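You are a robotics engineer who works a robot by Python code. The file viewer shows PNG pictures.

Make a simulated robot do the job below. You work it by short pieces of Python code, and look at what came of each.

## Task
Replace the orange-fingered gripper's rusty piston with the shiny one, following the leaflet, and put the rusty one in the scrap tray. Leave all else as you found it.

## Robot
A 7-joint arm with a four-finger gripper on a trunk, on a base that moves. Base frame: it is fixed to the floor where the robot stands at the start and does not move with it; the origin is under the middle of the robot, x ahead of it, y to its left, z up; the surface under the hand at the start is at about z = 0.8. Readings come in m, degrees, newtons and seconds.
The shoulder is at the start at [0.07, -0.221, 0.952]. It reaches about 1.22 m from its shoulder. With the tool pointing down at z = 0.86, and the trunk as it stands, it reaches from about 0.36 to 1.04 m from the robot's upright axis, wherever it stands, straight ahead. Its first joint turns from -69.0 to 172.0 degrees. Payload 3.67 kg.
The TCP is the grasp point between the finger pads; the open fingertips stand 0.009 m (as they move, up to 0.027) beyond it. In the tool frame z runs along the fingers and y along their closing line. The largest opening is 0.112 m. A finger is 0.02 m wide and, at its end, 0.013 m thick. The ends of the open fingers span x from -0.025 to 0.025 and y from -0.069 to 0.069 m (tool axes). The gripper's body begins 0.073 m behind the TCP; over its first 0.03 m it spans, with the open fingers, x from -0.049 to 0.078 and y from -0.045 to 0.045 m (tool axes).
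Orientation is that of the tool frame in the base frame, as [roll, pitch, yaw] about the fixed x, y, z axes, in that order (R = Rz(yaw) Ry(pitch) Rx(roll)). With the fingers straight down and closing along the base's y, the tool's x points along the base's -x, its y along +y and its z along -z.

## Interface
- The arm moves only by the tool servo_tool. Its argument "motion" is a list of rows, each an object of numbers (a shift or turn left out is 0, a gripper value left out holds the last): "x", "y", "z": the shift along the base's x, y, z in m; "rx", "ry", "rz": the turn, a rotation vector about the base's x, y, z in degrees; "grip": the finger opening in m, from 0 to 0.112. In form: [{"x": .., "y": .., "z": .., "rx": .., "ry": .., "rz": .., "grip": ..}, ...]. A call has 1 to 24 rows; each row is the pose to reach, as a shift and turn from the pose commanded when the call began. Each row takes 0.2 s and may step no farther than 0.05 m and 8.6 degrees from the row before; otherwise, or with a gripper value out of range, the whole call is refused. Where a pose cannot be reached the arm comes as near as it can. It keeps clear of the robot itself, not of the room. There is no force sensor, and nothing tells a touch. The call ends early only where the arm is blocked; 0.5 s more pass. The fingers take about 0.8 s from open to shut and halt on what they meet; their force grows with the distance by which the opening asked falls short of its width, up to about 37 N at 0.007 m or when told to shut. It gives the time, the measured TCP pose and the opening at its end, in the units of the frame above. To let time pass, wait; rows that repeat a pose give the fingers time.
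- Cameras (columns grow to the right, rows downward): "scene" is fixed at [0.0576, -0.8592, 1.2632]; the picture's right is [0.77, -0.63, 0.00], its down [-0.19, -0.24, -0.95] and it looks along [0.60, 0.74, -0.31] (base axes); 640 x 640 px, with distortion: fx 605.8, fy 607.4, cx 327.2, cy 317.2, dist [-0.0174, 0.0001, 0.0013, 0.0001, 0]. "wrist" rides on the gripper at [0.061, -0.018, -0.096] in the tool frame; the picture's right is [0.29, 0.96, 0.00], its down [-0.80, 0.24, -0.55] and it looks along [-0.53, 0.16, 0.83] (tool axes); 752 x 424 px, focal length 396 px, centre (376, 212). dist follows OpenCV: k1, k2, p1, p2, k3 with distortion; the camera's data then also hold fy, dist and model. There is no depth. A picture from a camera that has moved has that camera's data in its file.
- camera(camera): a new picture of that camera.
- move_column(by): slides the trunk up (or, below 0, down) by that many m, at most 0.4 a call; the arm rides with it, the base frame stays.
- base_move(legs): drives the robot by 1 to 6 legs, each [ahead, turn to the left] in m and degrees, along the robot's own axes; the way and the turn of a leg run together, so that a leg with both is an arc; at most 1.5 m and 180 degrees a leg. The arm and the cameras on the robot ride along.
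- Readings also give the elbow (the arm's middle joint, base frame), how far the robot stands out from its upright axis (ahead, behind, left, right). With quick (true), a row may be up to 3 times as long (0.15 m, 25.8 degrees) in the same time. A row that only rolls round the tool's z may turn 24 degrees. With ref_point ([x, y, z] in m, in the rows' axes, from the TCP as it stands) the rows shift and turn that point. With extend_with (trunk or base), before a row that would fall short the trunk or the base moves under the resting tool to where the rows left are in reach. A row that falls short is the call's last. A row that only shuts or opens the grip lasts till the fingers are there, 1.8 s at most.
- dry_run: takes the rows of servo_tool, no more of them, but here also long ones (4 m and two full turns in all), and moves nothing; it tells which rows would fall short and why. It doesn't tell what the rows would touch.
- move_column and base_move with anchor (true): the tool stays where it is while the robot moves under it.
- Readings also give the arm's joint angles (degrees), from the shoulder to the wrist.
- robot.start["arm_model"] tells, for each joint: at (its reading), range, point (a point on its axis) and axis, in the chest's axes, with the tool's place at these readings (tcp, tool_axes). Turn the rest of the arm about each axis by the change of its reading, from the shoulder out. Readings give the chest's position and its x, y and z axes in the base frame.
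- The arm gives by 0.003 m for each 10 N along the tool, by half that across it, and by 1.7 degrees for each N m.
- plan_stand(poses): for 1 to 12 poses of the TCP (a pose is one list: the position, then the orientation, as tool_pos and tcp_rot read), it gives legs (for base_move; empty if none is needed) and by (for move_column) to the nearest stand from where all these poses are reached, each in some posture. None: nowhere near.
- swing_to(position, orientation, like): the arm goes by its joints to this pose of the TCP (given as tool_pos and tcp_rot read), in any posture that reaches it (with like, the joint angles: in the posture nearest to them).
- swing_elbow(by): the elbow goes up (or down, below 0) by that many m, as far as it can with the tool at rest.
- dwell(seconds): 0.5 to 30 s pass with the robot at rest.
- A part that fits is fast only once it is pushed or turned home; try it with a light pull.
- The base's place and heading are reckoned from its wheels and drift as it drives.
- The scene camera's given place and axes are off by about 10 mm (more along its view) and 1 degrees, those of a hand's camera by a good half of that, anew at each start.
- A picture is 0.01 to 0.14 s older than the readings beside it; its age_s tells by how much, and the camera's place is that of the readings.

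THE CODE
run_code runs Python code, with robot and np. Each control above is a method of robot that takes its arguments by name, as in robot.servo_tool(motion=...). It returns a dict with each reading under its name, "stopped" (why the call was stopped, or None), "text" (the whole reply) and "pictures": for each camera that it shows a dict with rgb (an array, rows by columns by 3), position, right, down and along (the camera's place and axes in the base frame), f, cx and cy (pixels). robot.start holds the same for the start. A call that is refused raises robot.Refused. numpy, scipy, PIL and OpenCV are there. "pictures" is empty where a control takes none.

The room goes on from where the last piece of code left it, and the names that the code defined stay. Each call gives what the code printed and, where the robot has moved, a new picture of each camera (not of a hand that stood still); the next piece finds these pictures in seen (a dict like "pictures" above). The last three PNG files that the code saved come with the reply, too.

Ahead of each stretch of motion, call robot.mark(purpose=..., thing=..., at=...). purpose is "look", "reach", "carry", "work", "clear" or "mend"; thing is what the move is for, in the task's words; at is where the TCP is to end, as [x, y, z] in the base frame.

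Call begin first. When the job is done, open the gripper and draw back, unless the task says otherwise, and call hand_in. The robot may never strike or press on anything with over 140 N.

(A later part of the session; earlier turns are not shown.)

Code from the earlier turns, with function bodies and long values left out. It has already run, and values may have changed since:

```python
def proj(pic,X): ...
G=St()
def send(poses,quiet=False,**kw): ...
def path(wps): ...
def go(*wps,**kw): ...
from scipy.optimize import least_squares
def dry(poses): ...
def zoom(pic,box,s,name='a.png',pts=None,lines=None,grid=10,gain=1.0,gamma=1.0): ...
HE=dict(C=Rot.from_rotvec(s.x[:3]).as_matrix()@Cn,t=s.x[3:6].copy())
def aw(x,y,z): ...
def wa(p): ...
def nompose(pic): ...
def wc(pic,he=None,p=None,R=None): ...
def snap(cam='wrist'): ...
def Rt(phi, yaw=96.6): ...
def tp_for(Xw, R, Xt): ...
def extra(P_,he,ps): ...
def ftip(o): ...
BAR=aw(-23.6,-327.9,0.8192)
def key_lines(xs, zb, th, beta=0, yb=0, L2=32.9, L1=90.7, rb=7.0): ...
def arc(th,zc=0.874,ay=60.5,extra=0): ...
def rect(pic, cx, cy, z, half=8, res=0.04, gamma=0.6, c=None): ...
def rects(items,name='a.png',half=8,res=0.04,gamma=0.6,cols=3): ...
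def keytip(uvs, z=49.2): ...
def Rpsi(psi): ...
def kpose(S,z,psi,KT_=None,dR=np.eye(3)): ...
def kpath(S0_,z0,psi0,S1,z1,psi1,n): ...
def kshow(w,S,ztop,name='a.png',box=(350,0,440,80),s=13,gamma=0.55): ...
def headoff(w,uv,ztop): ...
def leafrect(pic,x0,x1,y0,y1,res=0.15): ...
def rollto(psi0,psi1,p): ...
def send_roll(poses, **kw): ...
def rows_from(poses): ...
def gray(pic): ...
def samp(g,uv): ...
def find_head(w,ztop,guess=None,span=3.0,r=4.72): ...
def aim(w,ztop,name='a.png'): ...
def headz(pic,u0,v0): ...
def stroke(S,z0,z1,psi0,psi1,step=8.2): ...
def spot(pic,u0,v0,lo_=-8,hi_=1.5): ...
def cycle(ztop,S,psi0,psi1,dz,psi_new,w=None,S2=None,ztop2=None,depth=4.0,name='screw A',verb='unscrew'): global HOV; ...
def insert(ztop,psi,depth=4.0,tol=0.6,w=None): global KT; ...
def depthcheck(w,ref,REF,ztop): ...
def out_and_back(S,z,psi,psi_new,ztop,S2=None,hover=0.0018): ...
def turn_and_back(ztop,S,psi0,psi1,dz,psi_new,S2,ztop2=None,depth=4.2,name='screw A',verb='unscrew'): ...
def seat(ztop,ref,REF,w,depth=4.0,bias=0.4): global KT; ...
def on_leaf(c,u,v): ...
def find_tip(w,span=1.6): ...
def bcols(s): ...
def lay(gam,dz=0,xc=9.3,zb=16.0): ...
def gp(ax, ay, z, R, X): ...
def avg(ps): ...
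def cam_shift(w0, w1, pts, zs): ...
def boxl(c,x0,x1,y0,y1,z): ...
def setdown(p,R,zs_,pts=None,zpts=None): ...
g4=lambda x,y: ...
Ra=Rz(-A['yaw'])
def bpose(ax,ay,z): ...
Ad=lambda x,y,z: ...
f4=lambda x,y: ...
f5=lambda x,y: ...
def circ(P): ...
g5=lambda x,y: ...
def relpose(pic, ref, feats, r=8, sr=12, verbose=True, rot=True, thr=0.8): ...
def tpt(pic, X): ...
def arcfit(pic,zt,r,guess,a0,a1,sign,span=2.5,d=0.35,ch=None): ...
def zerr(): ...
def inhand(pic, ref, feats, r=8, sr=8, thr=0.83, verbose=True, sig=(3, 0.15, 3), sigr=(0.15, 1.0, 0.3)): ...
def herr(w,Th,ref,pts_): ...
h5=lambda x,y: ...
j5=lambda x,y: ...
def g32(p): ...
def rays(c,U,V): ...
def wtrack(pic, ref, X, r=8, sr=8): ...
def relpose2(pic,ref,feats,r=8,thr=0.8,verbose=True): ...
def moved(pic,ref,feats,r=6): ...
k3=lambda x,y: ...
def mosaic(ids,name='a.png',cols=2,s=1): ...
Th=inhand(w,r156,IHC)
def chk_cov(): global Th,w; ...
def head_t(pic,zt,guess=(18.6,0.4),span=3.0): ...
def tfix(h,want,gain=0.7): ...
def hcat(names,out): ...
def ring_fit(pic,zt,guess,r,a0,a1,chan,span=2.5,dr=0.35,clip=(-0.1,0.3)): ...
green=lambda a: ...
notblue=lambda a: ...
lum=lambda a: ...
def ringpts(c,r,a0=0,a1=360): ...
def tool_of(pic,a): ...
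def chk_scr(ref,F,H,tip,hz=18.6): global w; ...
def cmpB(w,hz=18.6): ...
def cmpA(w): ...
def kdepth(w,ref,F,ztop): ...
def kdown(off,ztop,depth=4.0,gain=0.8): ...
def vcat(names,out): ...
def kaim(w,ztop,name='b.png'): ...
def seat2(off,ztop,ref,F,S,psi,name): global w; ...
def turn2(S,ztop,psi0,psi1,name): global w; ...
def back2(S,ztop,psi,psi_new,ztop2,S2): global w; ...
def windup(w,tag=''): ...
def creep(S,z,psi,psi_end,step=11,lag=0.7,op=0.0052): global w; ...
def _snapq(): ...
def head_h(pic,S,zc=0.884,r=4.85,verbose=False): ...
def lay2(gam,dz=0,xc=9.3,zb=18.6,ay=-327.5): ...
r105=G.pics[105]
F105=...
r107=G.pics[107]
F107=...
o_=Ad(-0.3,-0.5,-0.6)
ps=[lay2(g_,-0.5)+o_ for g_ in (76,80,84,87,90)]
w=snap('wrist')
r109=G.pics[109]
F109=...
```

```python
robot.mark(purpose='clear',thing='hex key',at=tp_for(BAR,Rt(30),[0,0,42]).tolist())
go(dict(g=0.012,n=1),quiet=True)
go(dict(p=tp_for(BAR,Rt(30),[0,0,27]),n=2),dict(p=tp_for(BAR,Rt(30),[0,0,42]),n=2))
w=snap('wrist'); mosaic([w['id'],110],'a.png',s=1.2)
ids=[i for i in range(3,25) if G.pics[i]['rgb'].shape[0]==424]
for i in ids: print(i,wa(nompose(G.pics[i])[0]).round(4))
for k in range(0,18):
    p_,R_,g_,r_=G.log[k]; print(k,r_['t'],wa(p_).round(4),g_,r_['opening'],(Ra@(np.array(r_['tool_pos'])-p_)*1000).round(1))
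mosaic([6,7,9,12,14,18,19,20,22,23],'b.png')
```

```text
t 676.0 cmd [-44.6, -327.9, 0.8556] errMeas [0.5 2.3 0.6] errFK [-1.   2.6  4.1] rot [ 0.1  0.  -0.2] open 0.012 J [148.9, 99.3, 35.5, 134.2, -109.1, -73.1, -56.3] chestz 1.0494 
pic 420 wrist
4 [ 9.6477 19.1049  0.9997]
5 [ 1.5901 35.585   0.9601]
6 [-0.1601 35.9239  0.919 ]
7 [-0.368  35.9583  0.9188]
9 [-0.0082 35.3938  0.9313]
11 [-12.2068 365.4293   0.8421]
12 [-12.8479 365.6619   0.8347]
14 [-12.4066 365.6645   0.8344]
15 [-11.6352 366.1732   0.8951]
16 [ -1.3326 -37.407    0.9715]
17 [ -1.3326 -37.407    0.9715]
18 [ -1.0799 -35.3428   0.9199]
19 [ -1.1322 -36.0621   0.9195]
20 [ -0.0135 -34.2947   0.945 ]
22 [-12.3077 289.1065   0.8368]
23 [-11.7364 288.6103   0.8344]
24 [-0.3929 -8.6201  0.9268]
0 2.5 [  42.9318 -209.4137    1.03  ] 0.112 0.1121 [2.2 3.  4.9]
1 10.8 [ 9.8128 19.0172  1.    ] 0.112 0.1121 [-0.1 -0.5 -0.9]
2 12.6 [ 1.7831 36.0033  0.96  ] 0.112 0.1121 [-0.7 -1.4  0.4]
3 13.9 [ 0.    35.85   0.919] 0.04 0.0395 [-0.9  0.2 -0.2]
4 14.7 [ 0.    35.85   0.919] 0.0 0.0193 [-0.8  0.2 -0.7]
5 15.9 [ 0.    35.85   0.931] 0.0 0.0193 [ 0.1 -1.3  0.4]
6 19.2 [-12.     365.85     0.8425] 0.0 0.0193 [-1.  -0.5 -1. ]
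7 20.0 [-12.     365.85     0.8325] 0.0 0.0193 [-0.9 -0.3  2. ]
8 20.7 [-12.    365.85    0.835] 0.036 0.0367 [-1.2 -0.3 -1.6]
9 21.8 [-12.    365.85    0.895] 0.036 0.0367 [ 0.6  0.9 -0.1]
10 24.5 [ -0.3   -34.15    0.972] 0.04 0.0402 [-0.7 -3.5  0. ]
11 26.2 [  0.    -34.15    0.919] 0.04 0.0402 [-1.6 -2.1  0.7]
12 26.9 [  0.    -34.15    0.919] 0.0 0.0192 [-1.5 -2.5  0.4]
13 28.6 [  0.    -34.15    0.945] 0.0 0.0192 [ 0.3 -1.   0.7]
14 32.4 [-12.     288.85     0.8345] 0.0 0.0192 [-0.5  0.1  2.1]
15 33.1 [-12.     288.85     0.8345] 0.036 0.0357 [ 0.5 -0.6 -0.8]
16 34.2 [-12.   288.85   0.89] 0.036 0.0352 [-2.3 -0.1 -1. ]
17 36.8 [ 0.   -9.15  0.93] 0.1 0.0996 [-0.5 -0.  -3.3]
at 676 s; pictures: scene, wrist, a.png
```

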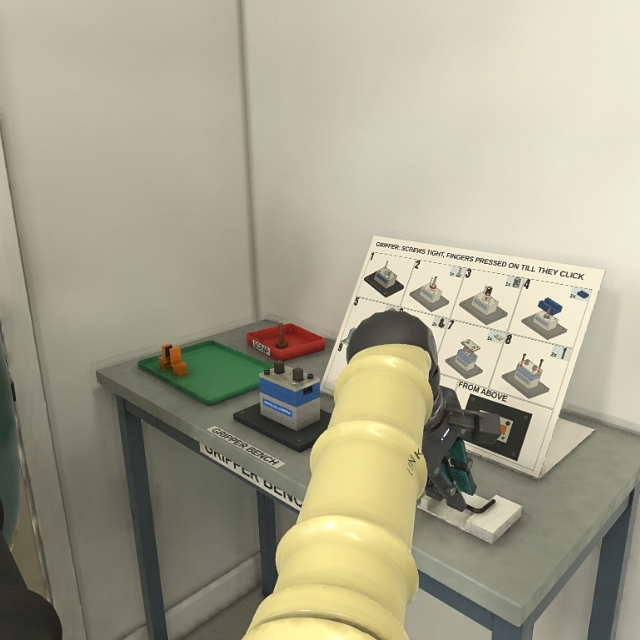

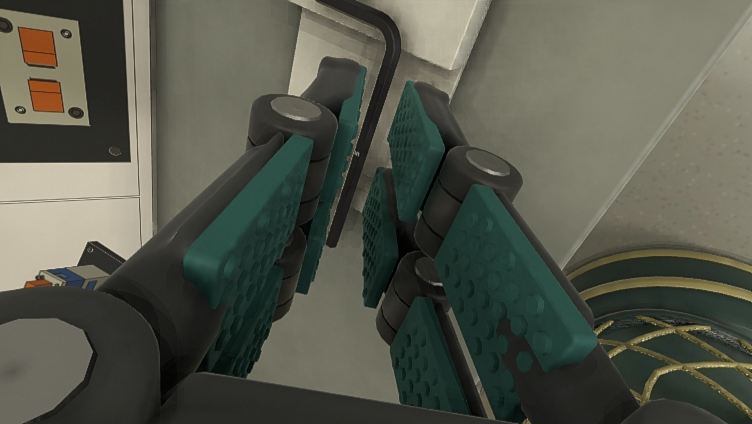

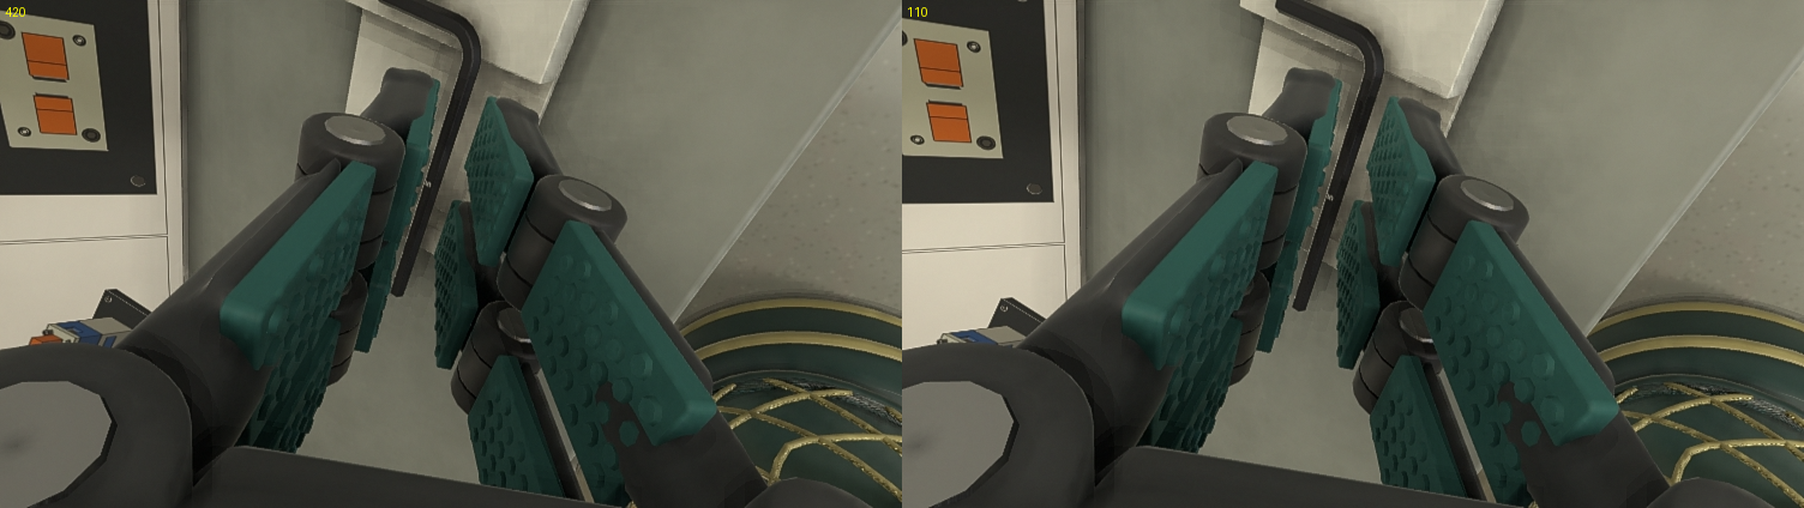

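```python
mosaic([6,7,9,12,14,15],'c1.png'); mosaic([16,18,19,20,22,23],'c2.png')
```

```text
at 676 s; pictures: c1.png, c2.png
```

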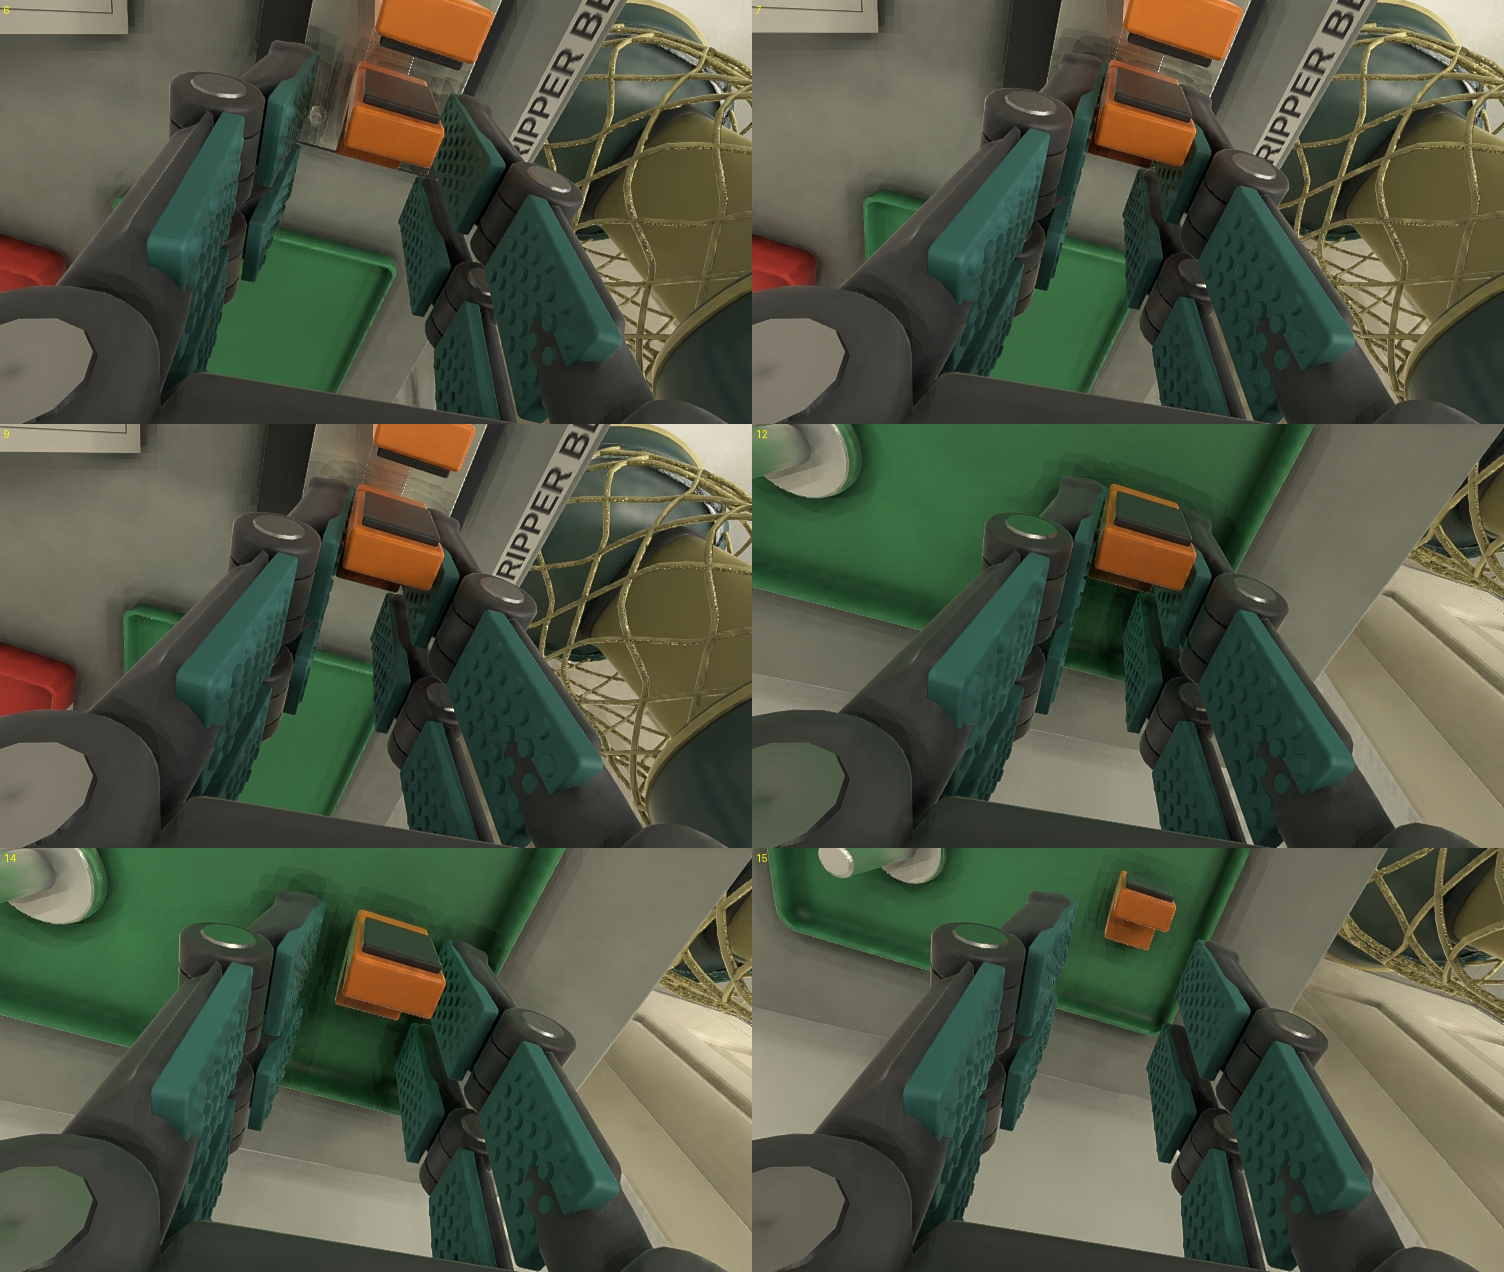

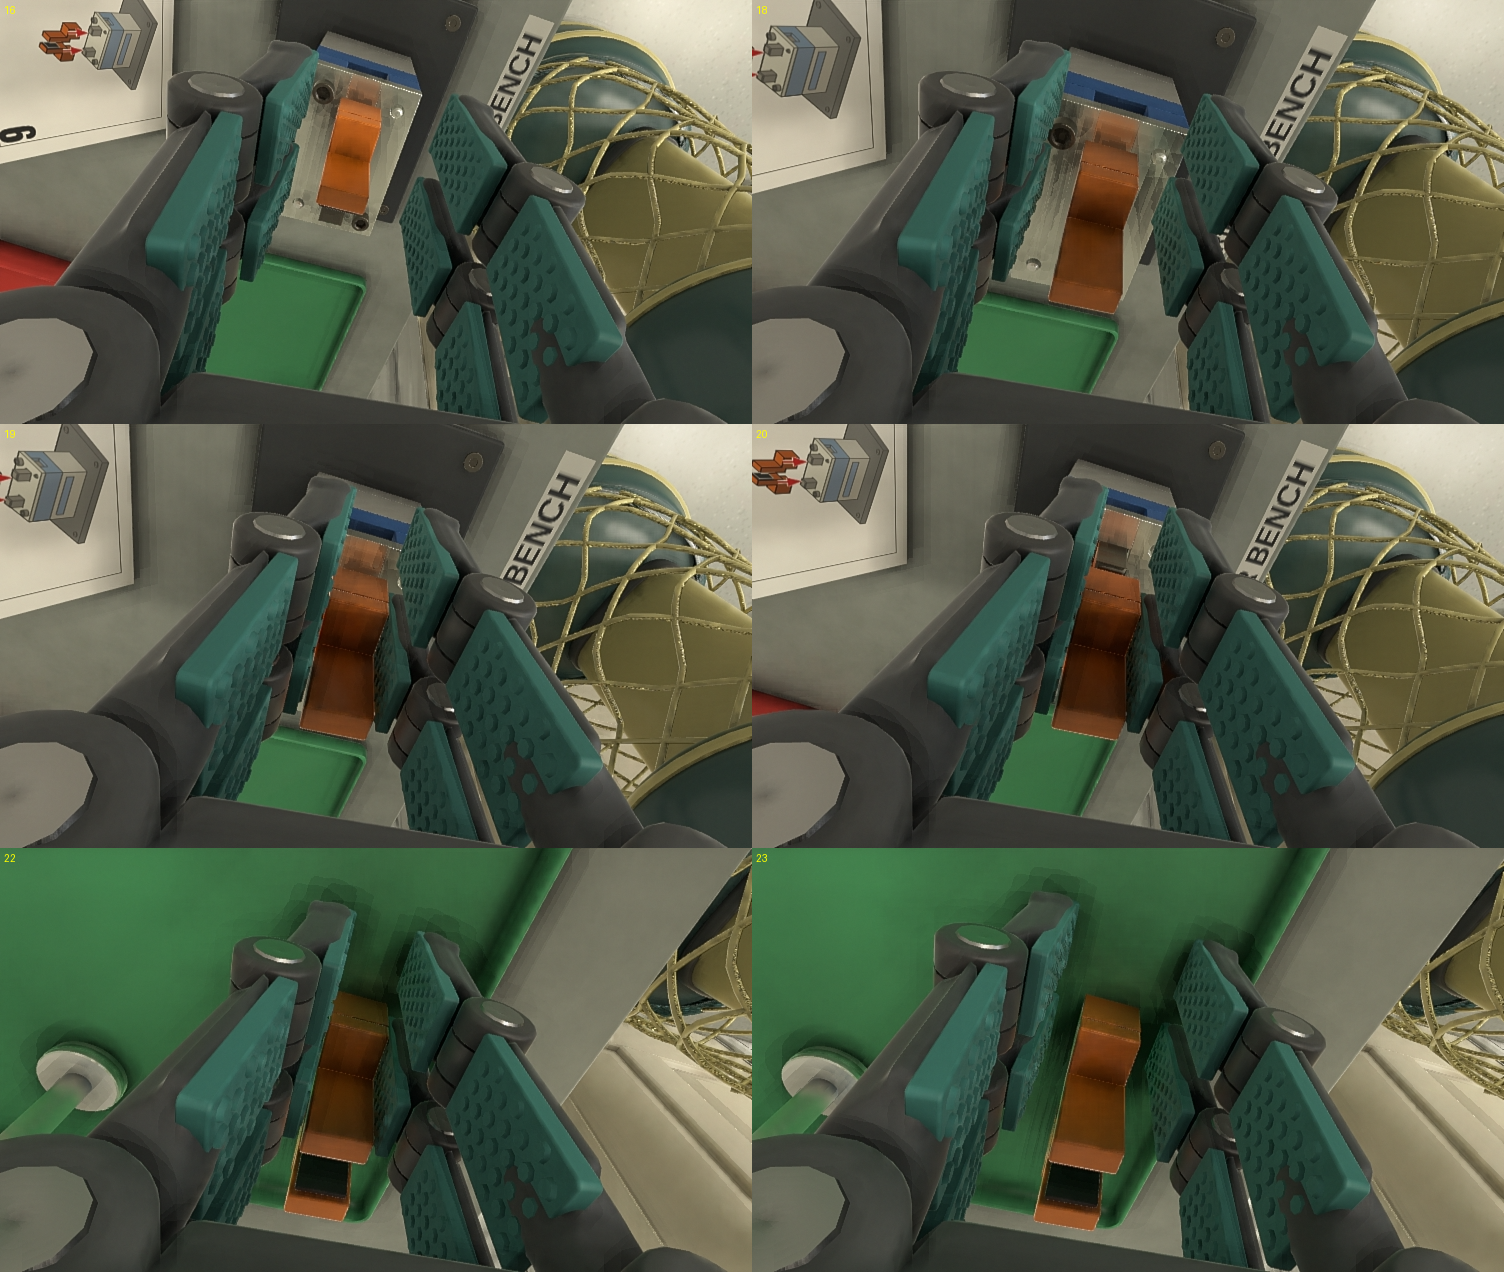

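```python
robot.mark(purpose='reach',thing='orange finger',at=aw(-12,288.7,0.8348).tolist())
wps=[dict(p=aw(-56,-305,0.895),R=Rt(26)),dict(p=aw(-52,-90,0.945),R=Rt(0),g=0.036),dict(p=aw(-36,90,0.945)),dict(p=aw(-14,275,0.902)),dict(p=aw(-12,288.3,0.893),n=1),dict(p=aw(-12,288.3,0.862),step=0.012)]
ps_=path(wps); print(len(ps_)); r_=dry(ps_[:24])
if 'every row' in r_['text']:
    send(ps_); w=snap('wrist'); r23=G.pics[23]
    FO23=[((336,149),0.806),((385,160),0.81),((328,167),0.826),((386,182),0.826),((313,227),0.832),((373,238),0.832),((299,314),0.855),((365,324),0.855)]
    zoom(r23,(260,120,420,400),4,'t1.png',pts=[f[0] for f in FO23],grid=20,gamma=0.7); zoom(w,(260,100,420,380),4,'t2.png',grid=20,gamma=0.7); zoom(G.pics[19],(260,120,420,400),4,'t3.png',grid=20,gamma=0.7); hcat(['t1.png','t2.png','t3.png'],'a.png')
```

```text
25
every row is in reach
 t 681.8 cmd [-12.0, 288.3, 0.862] errMeas [-2.  -0.1  2. ] errFK [-3.   1.1  1.6] rot [-0.1  0.1  0.3] open 0.0358 J [126.5, 6.0, 59.7, 115.8, -62.3, -55.0, -6.1] chestz 1.0527 
pic 421 wrist
at 682 s; pictures: scene, wrist, a.png
```

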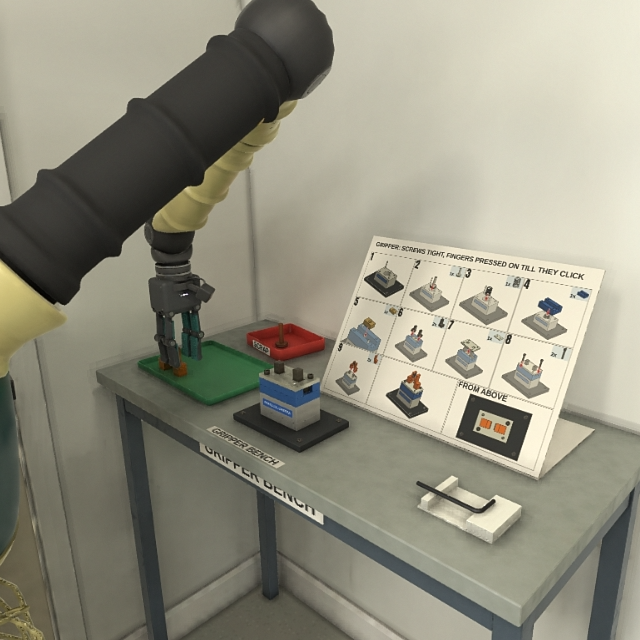

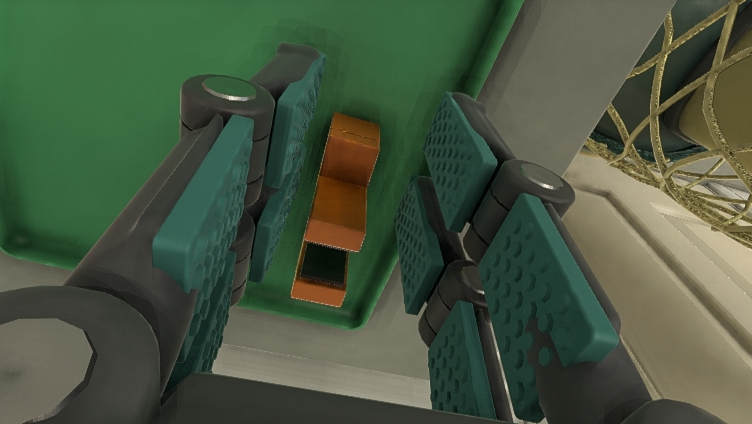

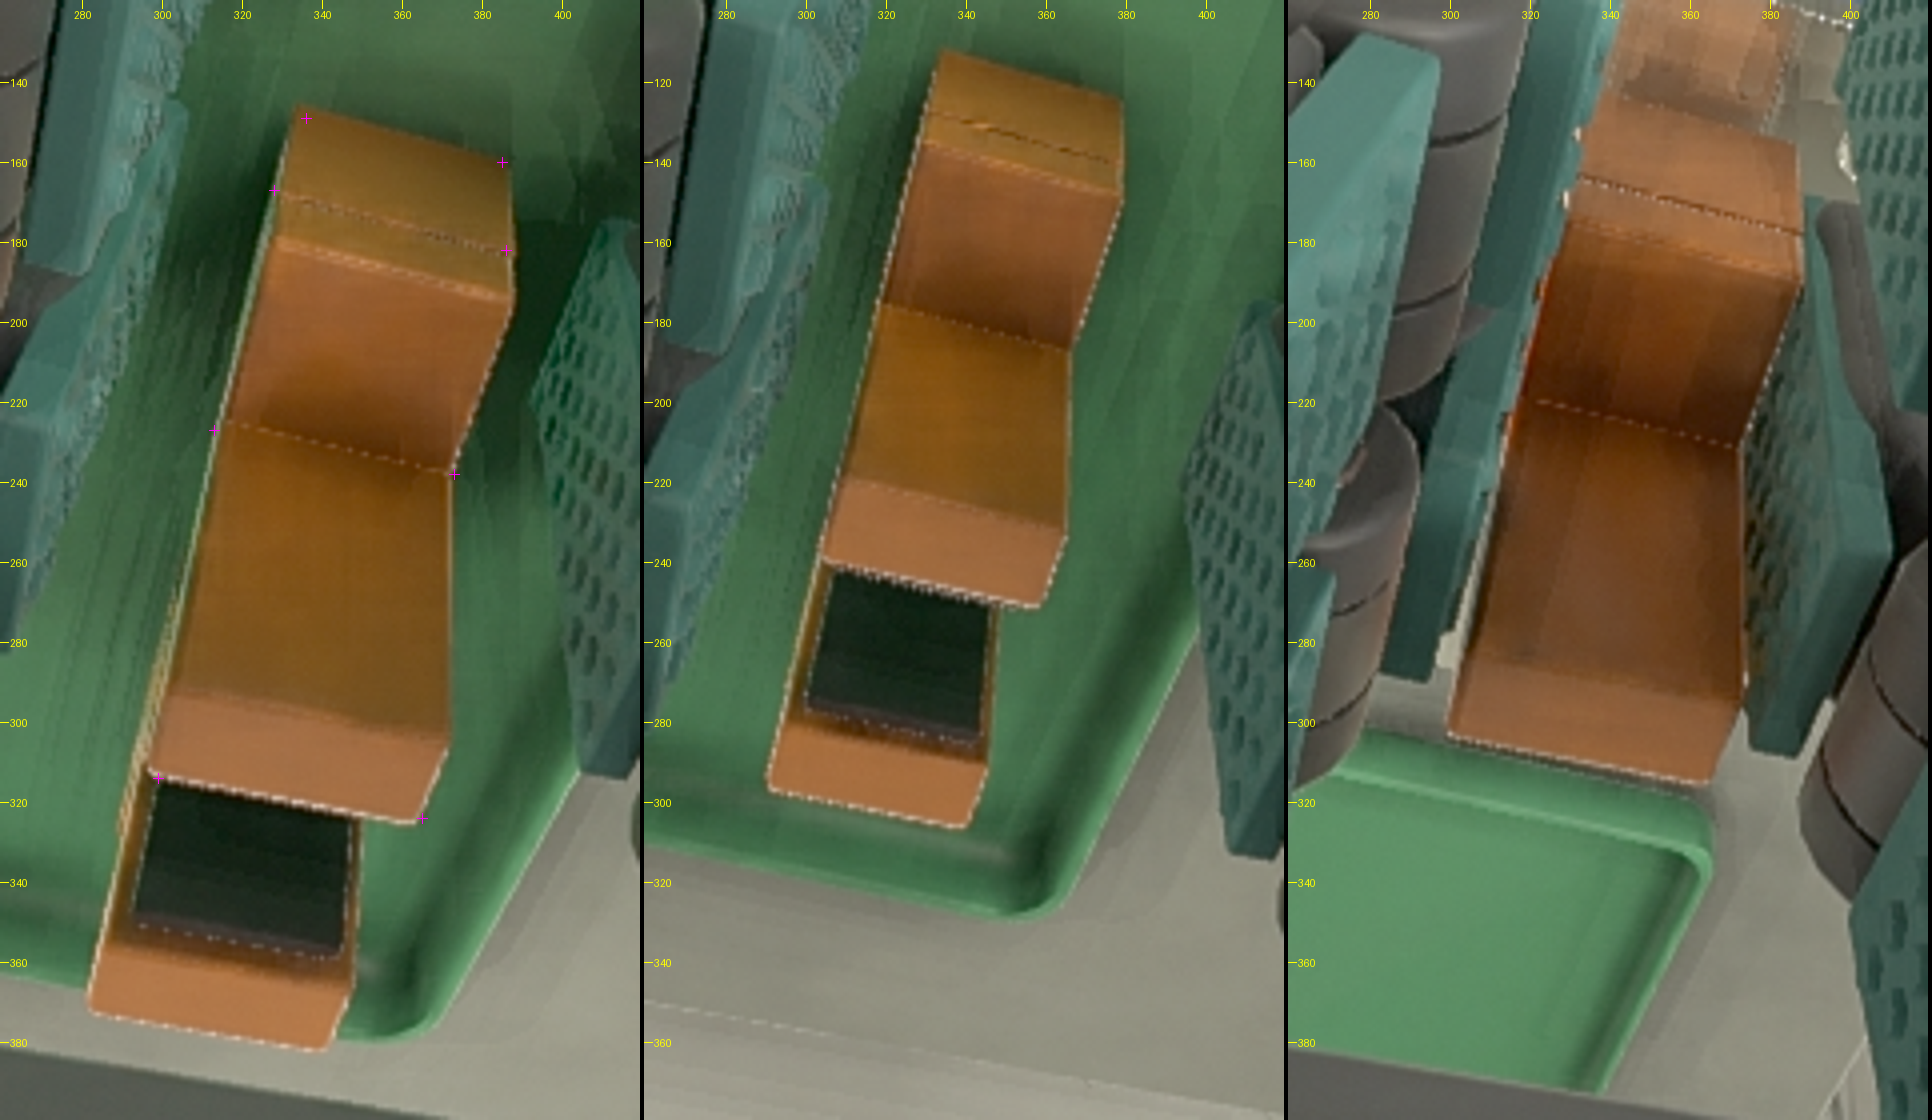

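```python
w421=w
o23=np.array([(333,145.5),(386,158),(328,179),(388,194),(314,224),(372,237.5),(297,312),(363,325)]); o421=np.array([(334,111.5),(378.5,124.5),(329,134),(379,147.5),(317.5,175),(366,187),(304,239),(358.5,251)])
def mdl(x): return np.array([aw(x[0]+sg*x[1]/2,x[2+2*k],x[3+2*k]/1000) for k in range(4) for sg in (1,-1)])
p4,R4=nompose(w421)
def f(x):
    X=mdl(x); c2=wc(w421,HE,p4+Ad(*x[10:13]),R4)
    return np.r_[((proj(wc(r23),X)-o23)/0.6).ravel(),((proj(c2,X)-o421)/0.6).ravel(),x[10:13]/1.5,(x[3]-805.5)/1.0]
sol=least_squares(f,[-12,20,293,806,293,825,310,825,318,855,0,0,0]); print(sol.x.round(1),np.abs(sol.fun).max().round(1))
zz=sol.x[3:10:2]/1000
FO23=[((u,v),zz[k//2]) for k,(u,v) in enumerate(o23)]
relpose2(w421,r23,FO23)
ZT23=[(nompose(r23)[0][2]-z_)*1000 for z_ in zz]; print(ZT23)
```

```text
[-11.1  18.2 291.8 805.5 291.3 829.  308.1 829.2 315.5 857.9   0.4   0.2  -0. ] 2.2
rel2 421 to 23 dA [-2.29  0.5  29.53] drot [-0.3   0.12  0.21] match [0.85 0.74 0.95 0.94 0.8  0.47 0.8  0.93] res [0.7 3.7 0.2 1.6 0.3]
[np.float64(28.889853855824988), np.float64(5.388218736787298), np.float64(5.204933564392222), np.float64(-23.507643365254573)]
at 682 s; pictures: none, as the robot has not moved
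```

```python
go(dict(p=aw(-10.6,288.2,0.848),step=0.008),dict(p=aw(-10.6,288.2,0.8372),step=0.005))
w=snap('wrist'); p_,R_=relpose2(w,r23,FO23); d_=Ra@(p_-nompose(r23)[0])*1000
if abs(d_[0])<1.6 and 1.5<d_[2]<5:
    go(dict(g=0.0,n=1)); w=snap('wrist')
wOR=w
mosaic([w['id'],22],'a.png',s=1.2)
```

```text
t 683.1 cmd [-10.6, 288.2, 0.8372] errMeas [-1.7  0.   0.1] errFK [-1.   0.7  1.6] rot [-0.   0.   0.2] open 0.0358 J [125.1, 5.0, 58.0, 115.6, -64.2, -53.1, -5.2] chestz 1.0521 
pic 422 wrist
rel2 422 to 23 dA [0.04 0.04 3.71] drot [-0.26  0.1   0.13] match [0.93 0.88 0.97 0.99 0.89 0.9  0.94 0.94] res [0.2 0.2 0.  0.1 1.  0.2 0.  0.1]
 t 683.9 cmd [-10.6, 288.2, 0.8372] errMeas [-1.7 -0.3  0. ] errFK [-1.   0.7  1.6] rot [-0.   0.   0.2] open 0.0193 J [125.1, 5.0, 58.0, 115.6, -64.2, -53.1, -5.2] chestz 1.0521 
pic 423 wrist
at 684 s; pictures: scene, wrist, a.png
```

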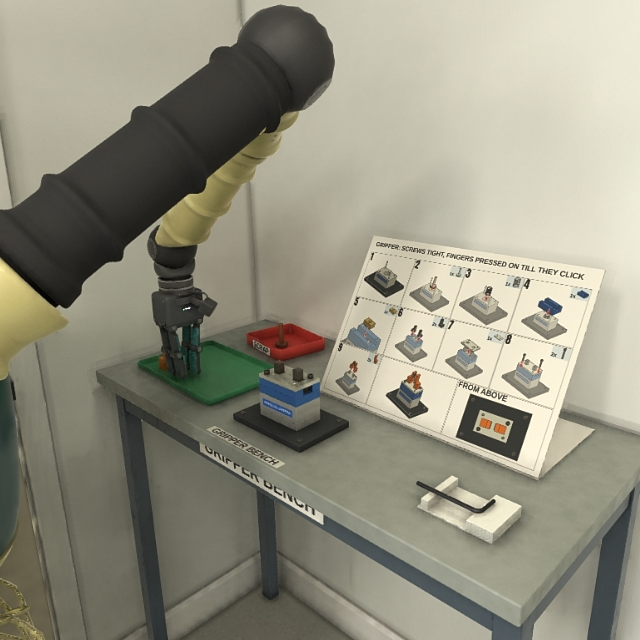

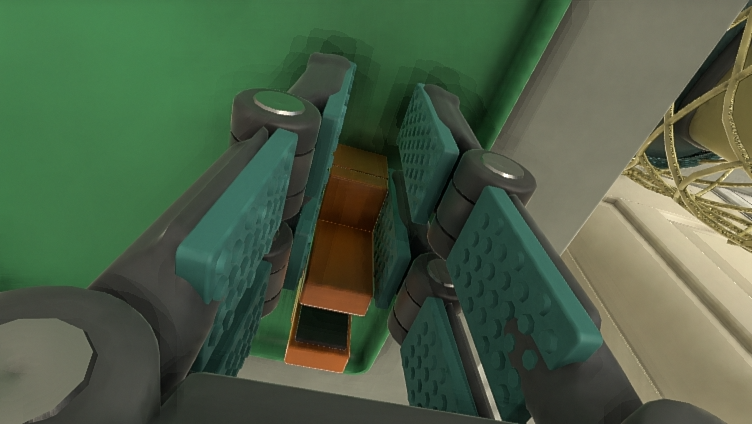

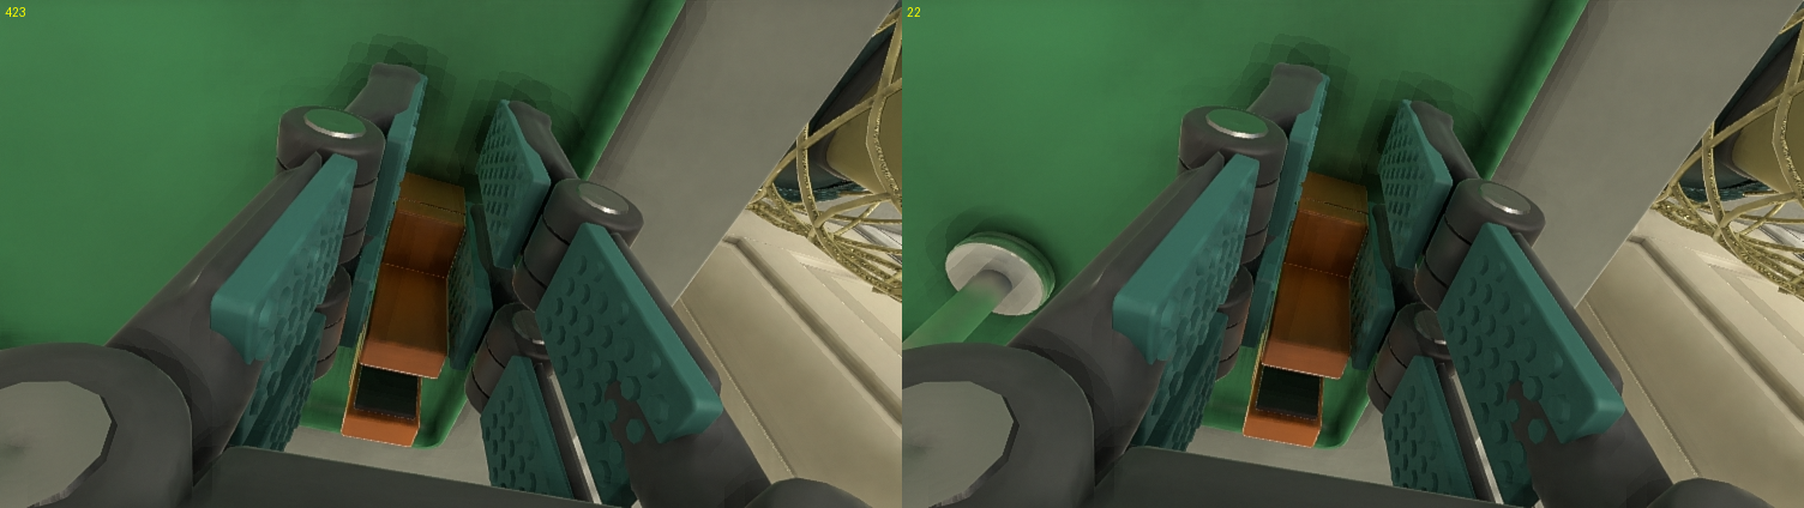

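```python
r56=G.pics[56]; r63=G.pics[63]; w393=G.pics[393]
zoom(r63,(400,0,600,190),4.5,'t1.png',grid=20,gamma=0.7); zoom(w393,(400,0,600,190),4.5,'t2.png',grid=20,gamma=0.7); hcat(['t1.png','t2.png'],'a.png')
zoom(r63,(0,0,752,424),2,'b.png',grid=50)
```

```text
at 684 s; pictures: a.png, b.png
```

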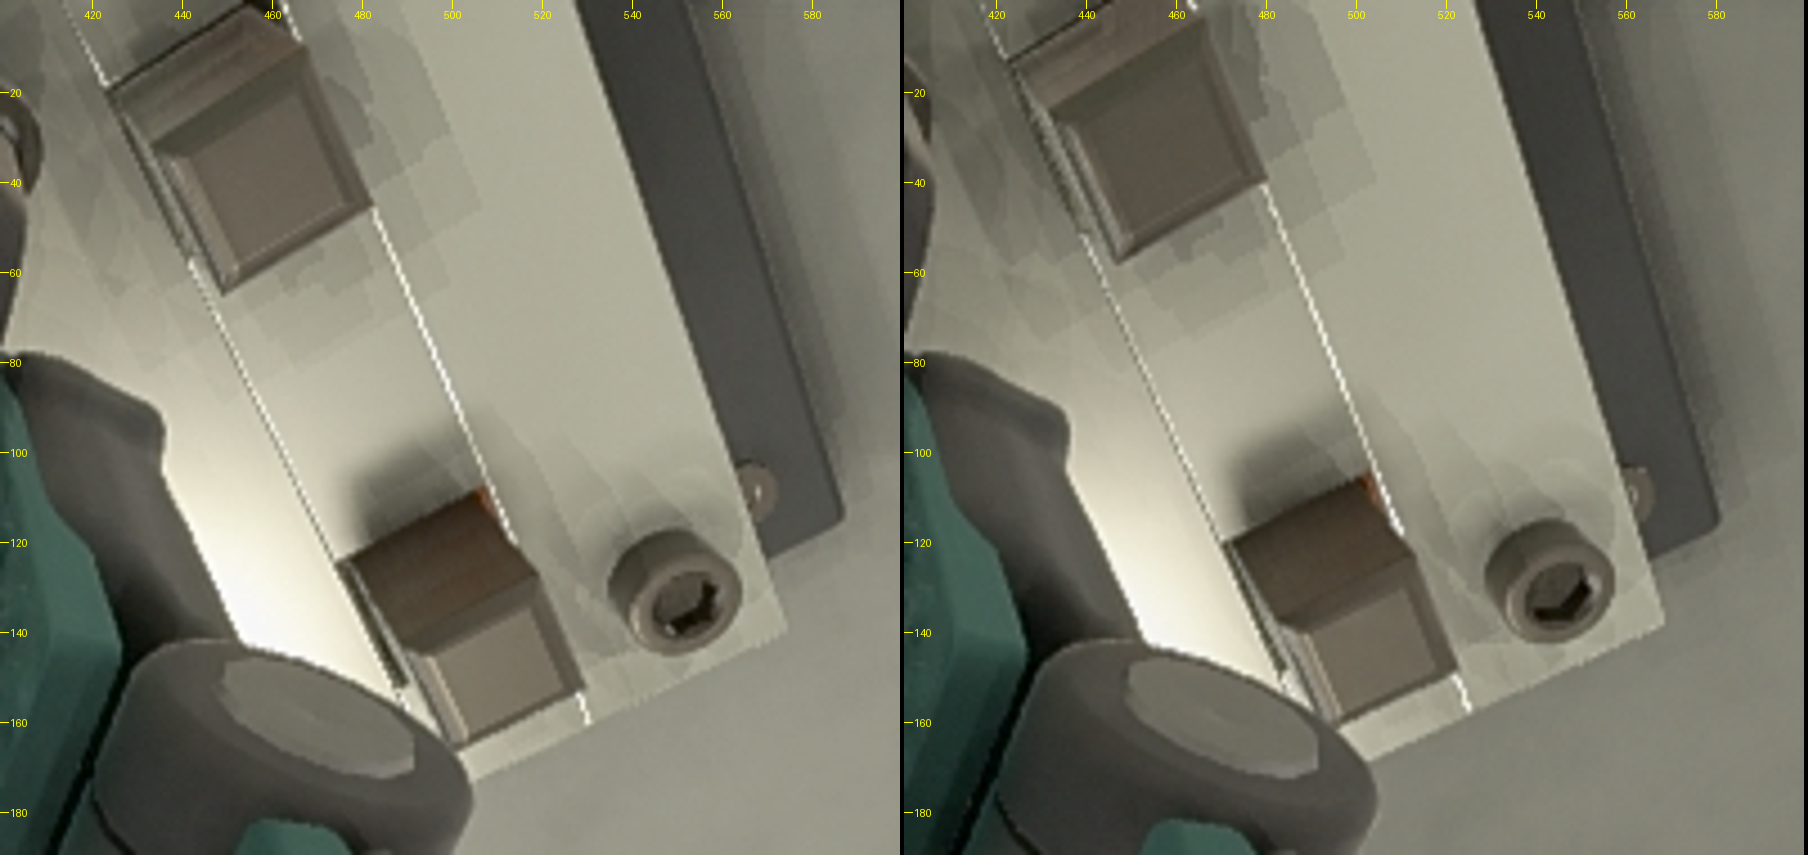

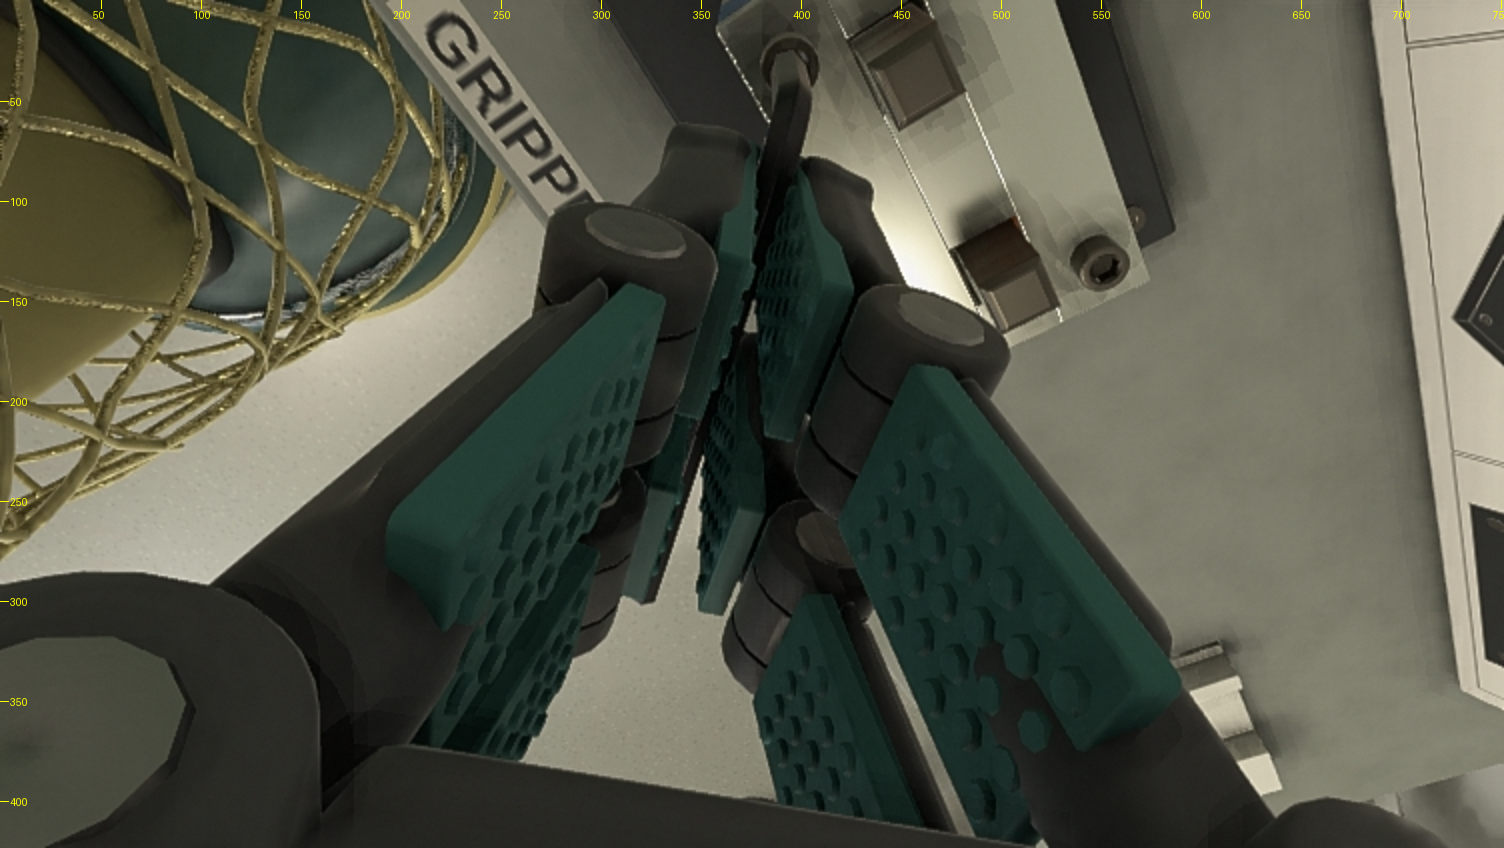

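```python
F63=[((226,22),0.8006),((243,48),0.8006),((258,68),0.8006),((272,87),0.8006),((586,114),0.812),((727,158),0.822),((736,253),0.814),((727,227),0.808),((703,22),0.808),((731,345),0.803),((608,322),0.8167)]
PF=[((449,64),0.902),((482,45),0.902),((435,32),0.902),((529,152),0.902),((501,164),0.902),((519,127),0.902),((490,144),0.902),((574,139),0.884),((549,130),0.8885)]
for i in (391,393,394):
    pc=G.pics[i]; relpose2(pc,r63,F63); print(moved(pc,r63,PF,r=5).tolist())
r19=G.pics[19]; r20=G.pics[20]
IHR=[((386,155),30.3),((388,177),13),((387,188),6.8),((373,231),6.6),((300,303),-22),((364,315),-22),((374,290),-22)]
ThR=inhand(wOR,r19,IHR); inhand(r20,r19,IHR); inhand(G.pics[22],r19,IHR)
zoom(r19,(0,0,752,424),2,'b.png',grid=50,pts=[f[0] for f in IHR])
```

```text
rel2 391 to 63 dA [-0.57 -4.6   3.26] drot [ 0.18 -0.11  1.54] match [0.99 1.   0.99 0.99 0.99 1.   0.99 0.97 0.93 0.99 0.95] res [0.  0.  0.1 0.1 0.1 0.2 0.1 0.1 0.1 0.1 0.2]
[[0.58, -0.14, 0.79], [0.17, 0.04, 0.87], [0.4, 0.0, 0.81], [0.1, 0.28, 0.9], [2.99, 0.56, 0.52], [-0.14, -0.43, 0.97], [-0.11, -0.06, 0.83], [0.36, -0.13, 0.97], [-0.12, 0.26, 0.92]]
rel2 393 to 63 dA [ 0.22 -2.86  1.79] drot [ 0.14 -0.11  1.53] match [0.99 1.   0.99 0.99 0.99 1.   1.   0.91 0.98 0.98 0.9 ] res [0.  0.  0.1 0.  0.1 0.2 0.  0.1 0.  0.1 0.5]
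[[0.31, -0.05, 0.87], [0.22, 0.01, 0.9], [0.34, -0.02, 0.79], [0.0, 0.28, 0.9], [0.73, 0.28, 0.73], [-0.16, -0.43, 0.98], [-0.14, -0.1, 0.79], [0.3, -0.16, 0.96], [-0.29, 0.04, 0.93]]
rel2 394 to 63 dA [ 0.09 -3.42 -1.51] drot [ 0.28 -0.08  1.58] match [0.99 0.99 0.99 1.   0.99 1.   1.   0.88 0.98 0.98 0.92] res [0.1 0.  0.1 0.  0.1 0.1 0.  0.1 0.1 0.1 0.1]
[[0.61, -0.08, 0.84], [0.29, -0.15, 0.92], [0.52, -0.13, 0.84], [0.13, 0.24, 0.92], [0.75, 0.29, 0.75], [-0.1, -0.12, 0.97], [0.02, 0.02, 0.84], [0.43, -0.21, 0.96], [-0.04, 0.07, 0.95]]
inhand rot [0. 0. 0.] t [0. 0. 0.] match [0.24 0.76 0.79 0.66 0.62 0.41 0.7 ] res []
inhand rot [-0.    0.16 -0.03] t [-0.22  0.03  0.18] match [0.62 0.94 0.96 0.85 0.25 0.7  0.8 ] res [0. 0. 0.]
inhand rot [-0.   -0.15 -0.02] t [ 0.01  0.   -0.01] match [0.21 0.86 0.86 0.87 0.6  0.45 0.62] res [0. 0. 0.]
at 684 s; pictures: b.png
```

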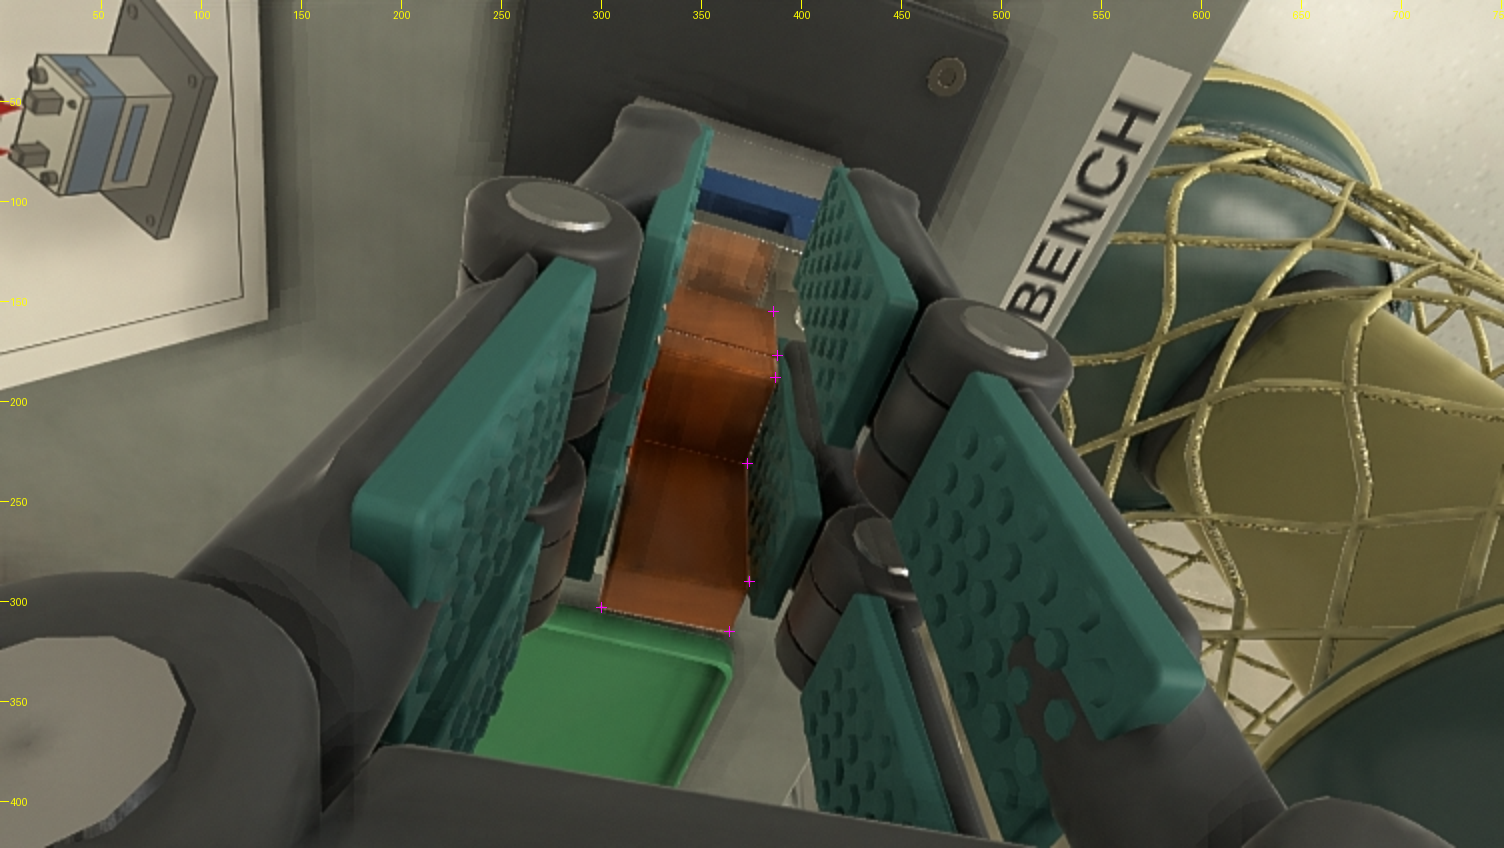

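```python
r22=G.pics[22]
IHR22=[((386,177),13),((387,188),6.8),((372,231),6.6),((345,226),6.6),((300,303),-22),((364,315),-22),((374,290),-22),((345,180),6.8)]
inhand(wOR,r22,IHR22,thr=0.75)
robot.mark(purpose='carry',thing='orange finger',at=aw(-0.8,-36,0.9205).tolist())
go(dict(p=G.p+Ad(0,-1,14),step=0.007),dict(p=aw(-10,262,0.885)),dict(p=aw(-5,130,0.945)),dict(p=aw(-1,30,0.952)),dict(p=aw(-0.8,-28,0.950)),dict(p=aw(-0.8,-36.6,0.948),n=1),dict(p=aw(-0.8,-36.6,0.941),step=0.004))
w=snap('wrist')
F19=[((472,37),0.812),((501,20),0.812),((566,27),0.8006),((594,36),0.8006),((562,62),0.8006),((537,100),0.8006),((521,130),0.8006),((107,39),0.822),((81,118),0.828),((120,148),0.806),((132,159),0.803),((360,335),0.812),((20,78),0.85),((60,35),0.838)]
HPR=[[-13,0,31.3],[-3,9,31.3],[-3,-9,31.3],[-27,0,-22]]
def chk_o(ref,F,IH,HPx,thr=0.75):
    global w,Th
    w=_snapq(); relpose2(w,ref,F); Th=inhand(w,ref,IH,thr=thr); e_=herr(w,Th,ref,HPx); print(w['id'],e_.round(2).tolist(),'zerr',np.round(zerr(),1)); return e_
IHR19=[((386,177),13),((387,188),6.8),((372,231),6.6),((345,226),6.6),((300,303),-22),((364,315),-22),((374,290),-22),((345,180),6.8),((332,309),-22)]
e_=chk_o(r19,F19,IHR19,HPR); inhand(w,r20,IHR19,thr=0.75); relpose2(r20,r19,F19)
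mosaic([w['id'],20],'a.png',s=1.2)
s=snap('scene'); zoom(s,(250,320,340,410),8,'b.png',gamma=0.7)
```

```text
inhand rot [0.15 0.26 0.12] t [-0.16 -0.03  0.16] match [0.79 0.85 0.76 0.93 0.93 0.86 0.87 0.87] res [0.7 0.2 0.2 0.7 0.3 0.2 0.7 1.6]
 t 687.9 cmd [-0.8, -36.6, 0.941] errMeas [-0.1 -0.5  1.8] errFK [-0.3  0.3  2.9] rot [-0.   0.1  0.1] open 0.0193 J [136.7, 43.9, 49.4, 125.7, -65.3, -69.1, -31.4] chestz 1.0523 
pic 424 wrist
rel2 425 to 19 dA [-0.78 -1.73 22.67] drot [0.18 0.24 0.11] match [0.81 0.99 0.99 0.65 0.98 1.   0.99 0.94 0.98 0.75 0.98 0.59 0.95 0.96] res [0.1 0.2 0.1 0.1 0.  0.  0.6 0.4 0.4 0.1 0.2]
inhand rot [-0.02  0.07  0.13] t [-0.07 -0.22 -0.14] match [0.83 0.86 0.66 0.92 0.23 0.64 0.69 0.92 0.52] res [0.6 0.3 0.2 0.5]
425 [[-0.73, -1.62, 22.85], [-0.73, -1.61, 22.87], [-0.73, -1.62, 22.79], [-0.49, -1.71, 22.88]] zerr [1.8 2.9]
inhand rot [ 0.12  0.21 -0.06] t [-0.35 -0.01  0.41] match [0.85 0.9  0.79 0.95 0.76 0.83 0.62 0.93 0.97] res [0.5 0.2 0.3 0.7 0.1 0.6 0.9 1.7]
rel2 20 to 19 dA [-0.15  0.54 25.28] drot [ 0.32 -0.11  0.  ] match [0.73 0.98 0.99 0.74 0.99 1.   0.99 0.93 0.96 0.83 0.97 0.09 0.96 0.97] res [0.2 0.1 0.1 0.1 0.1 0.6 0.4 0.8 0.1 0.2 0.2]
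pic 426 scene
at 688 s; pictures: scene, wrist, a.png, b.png
```

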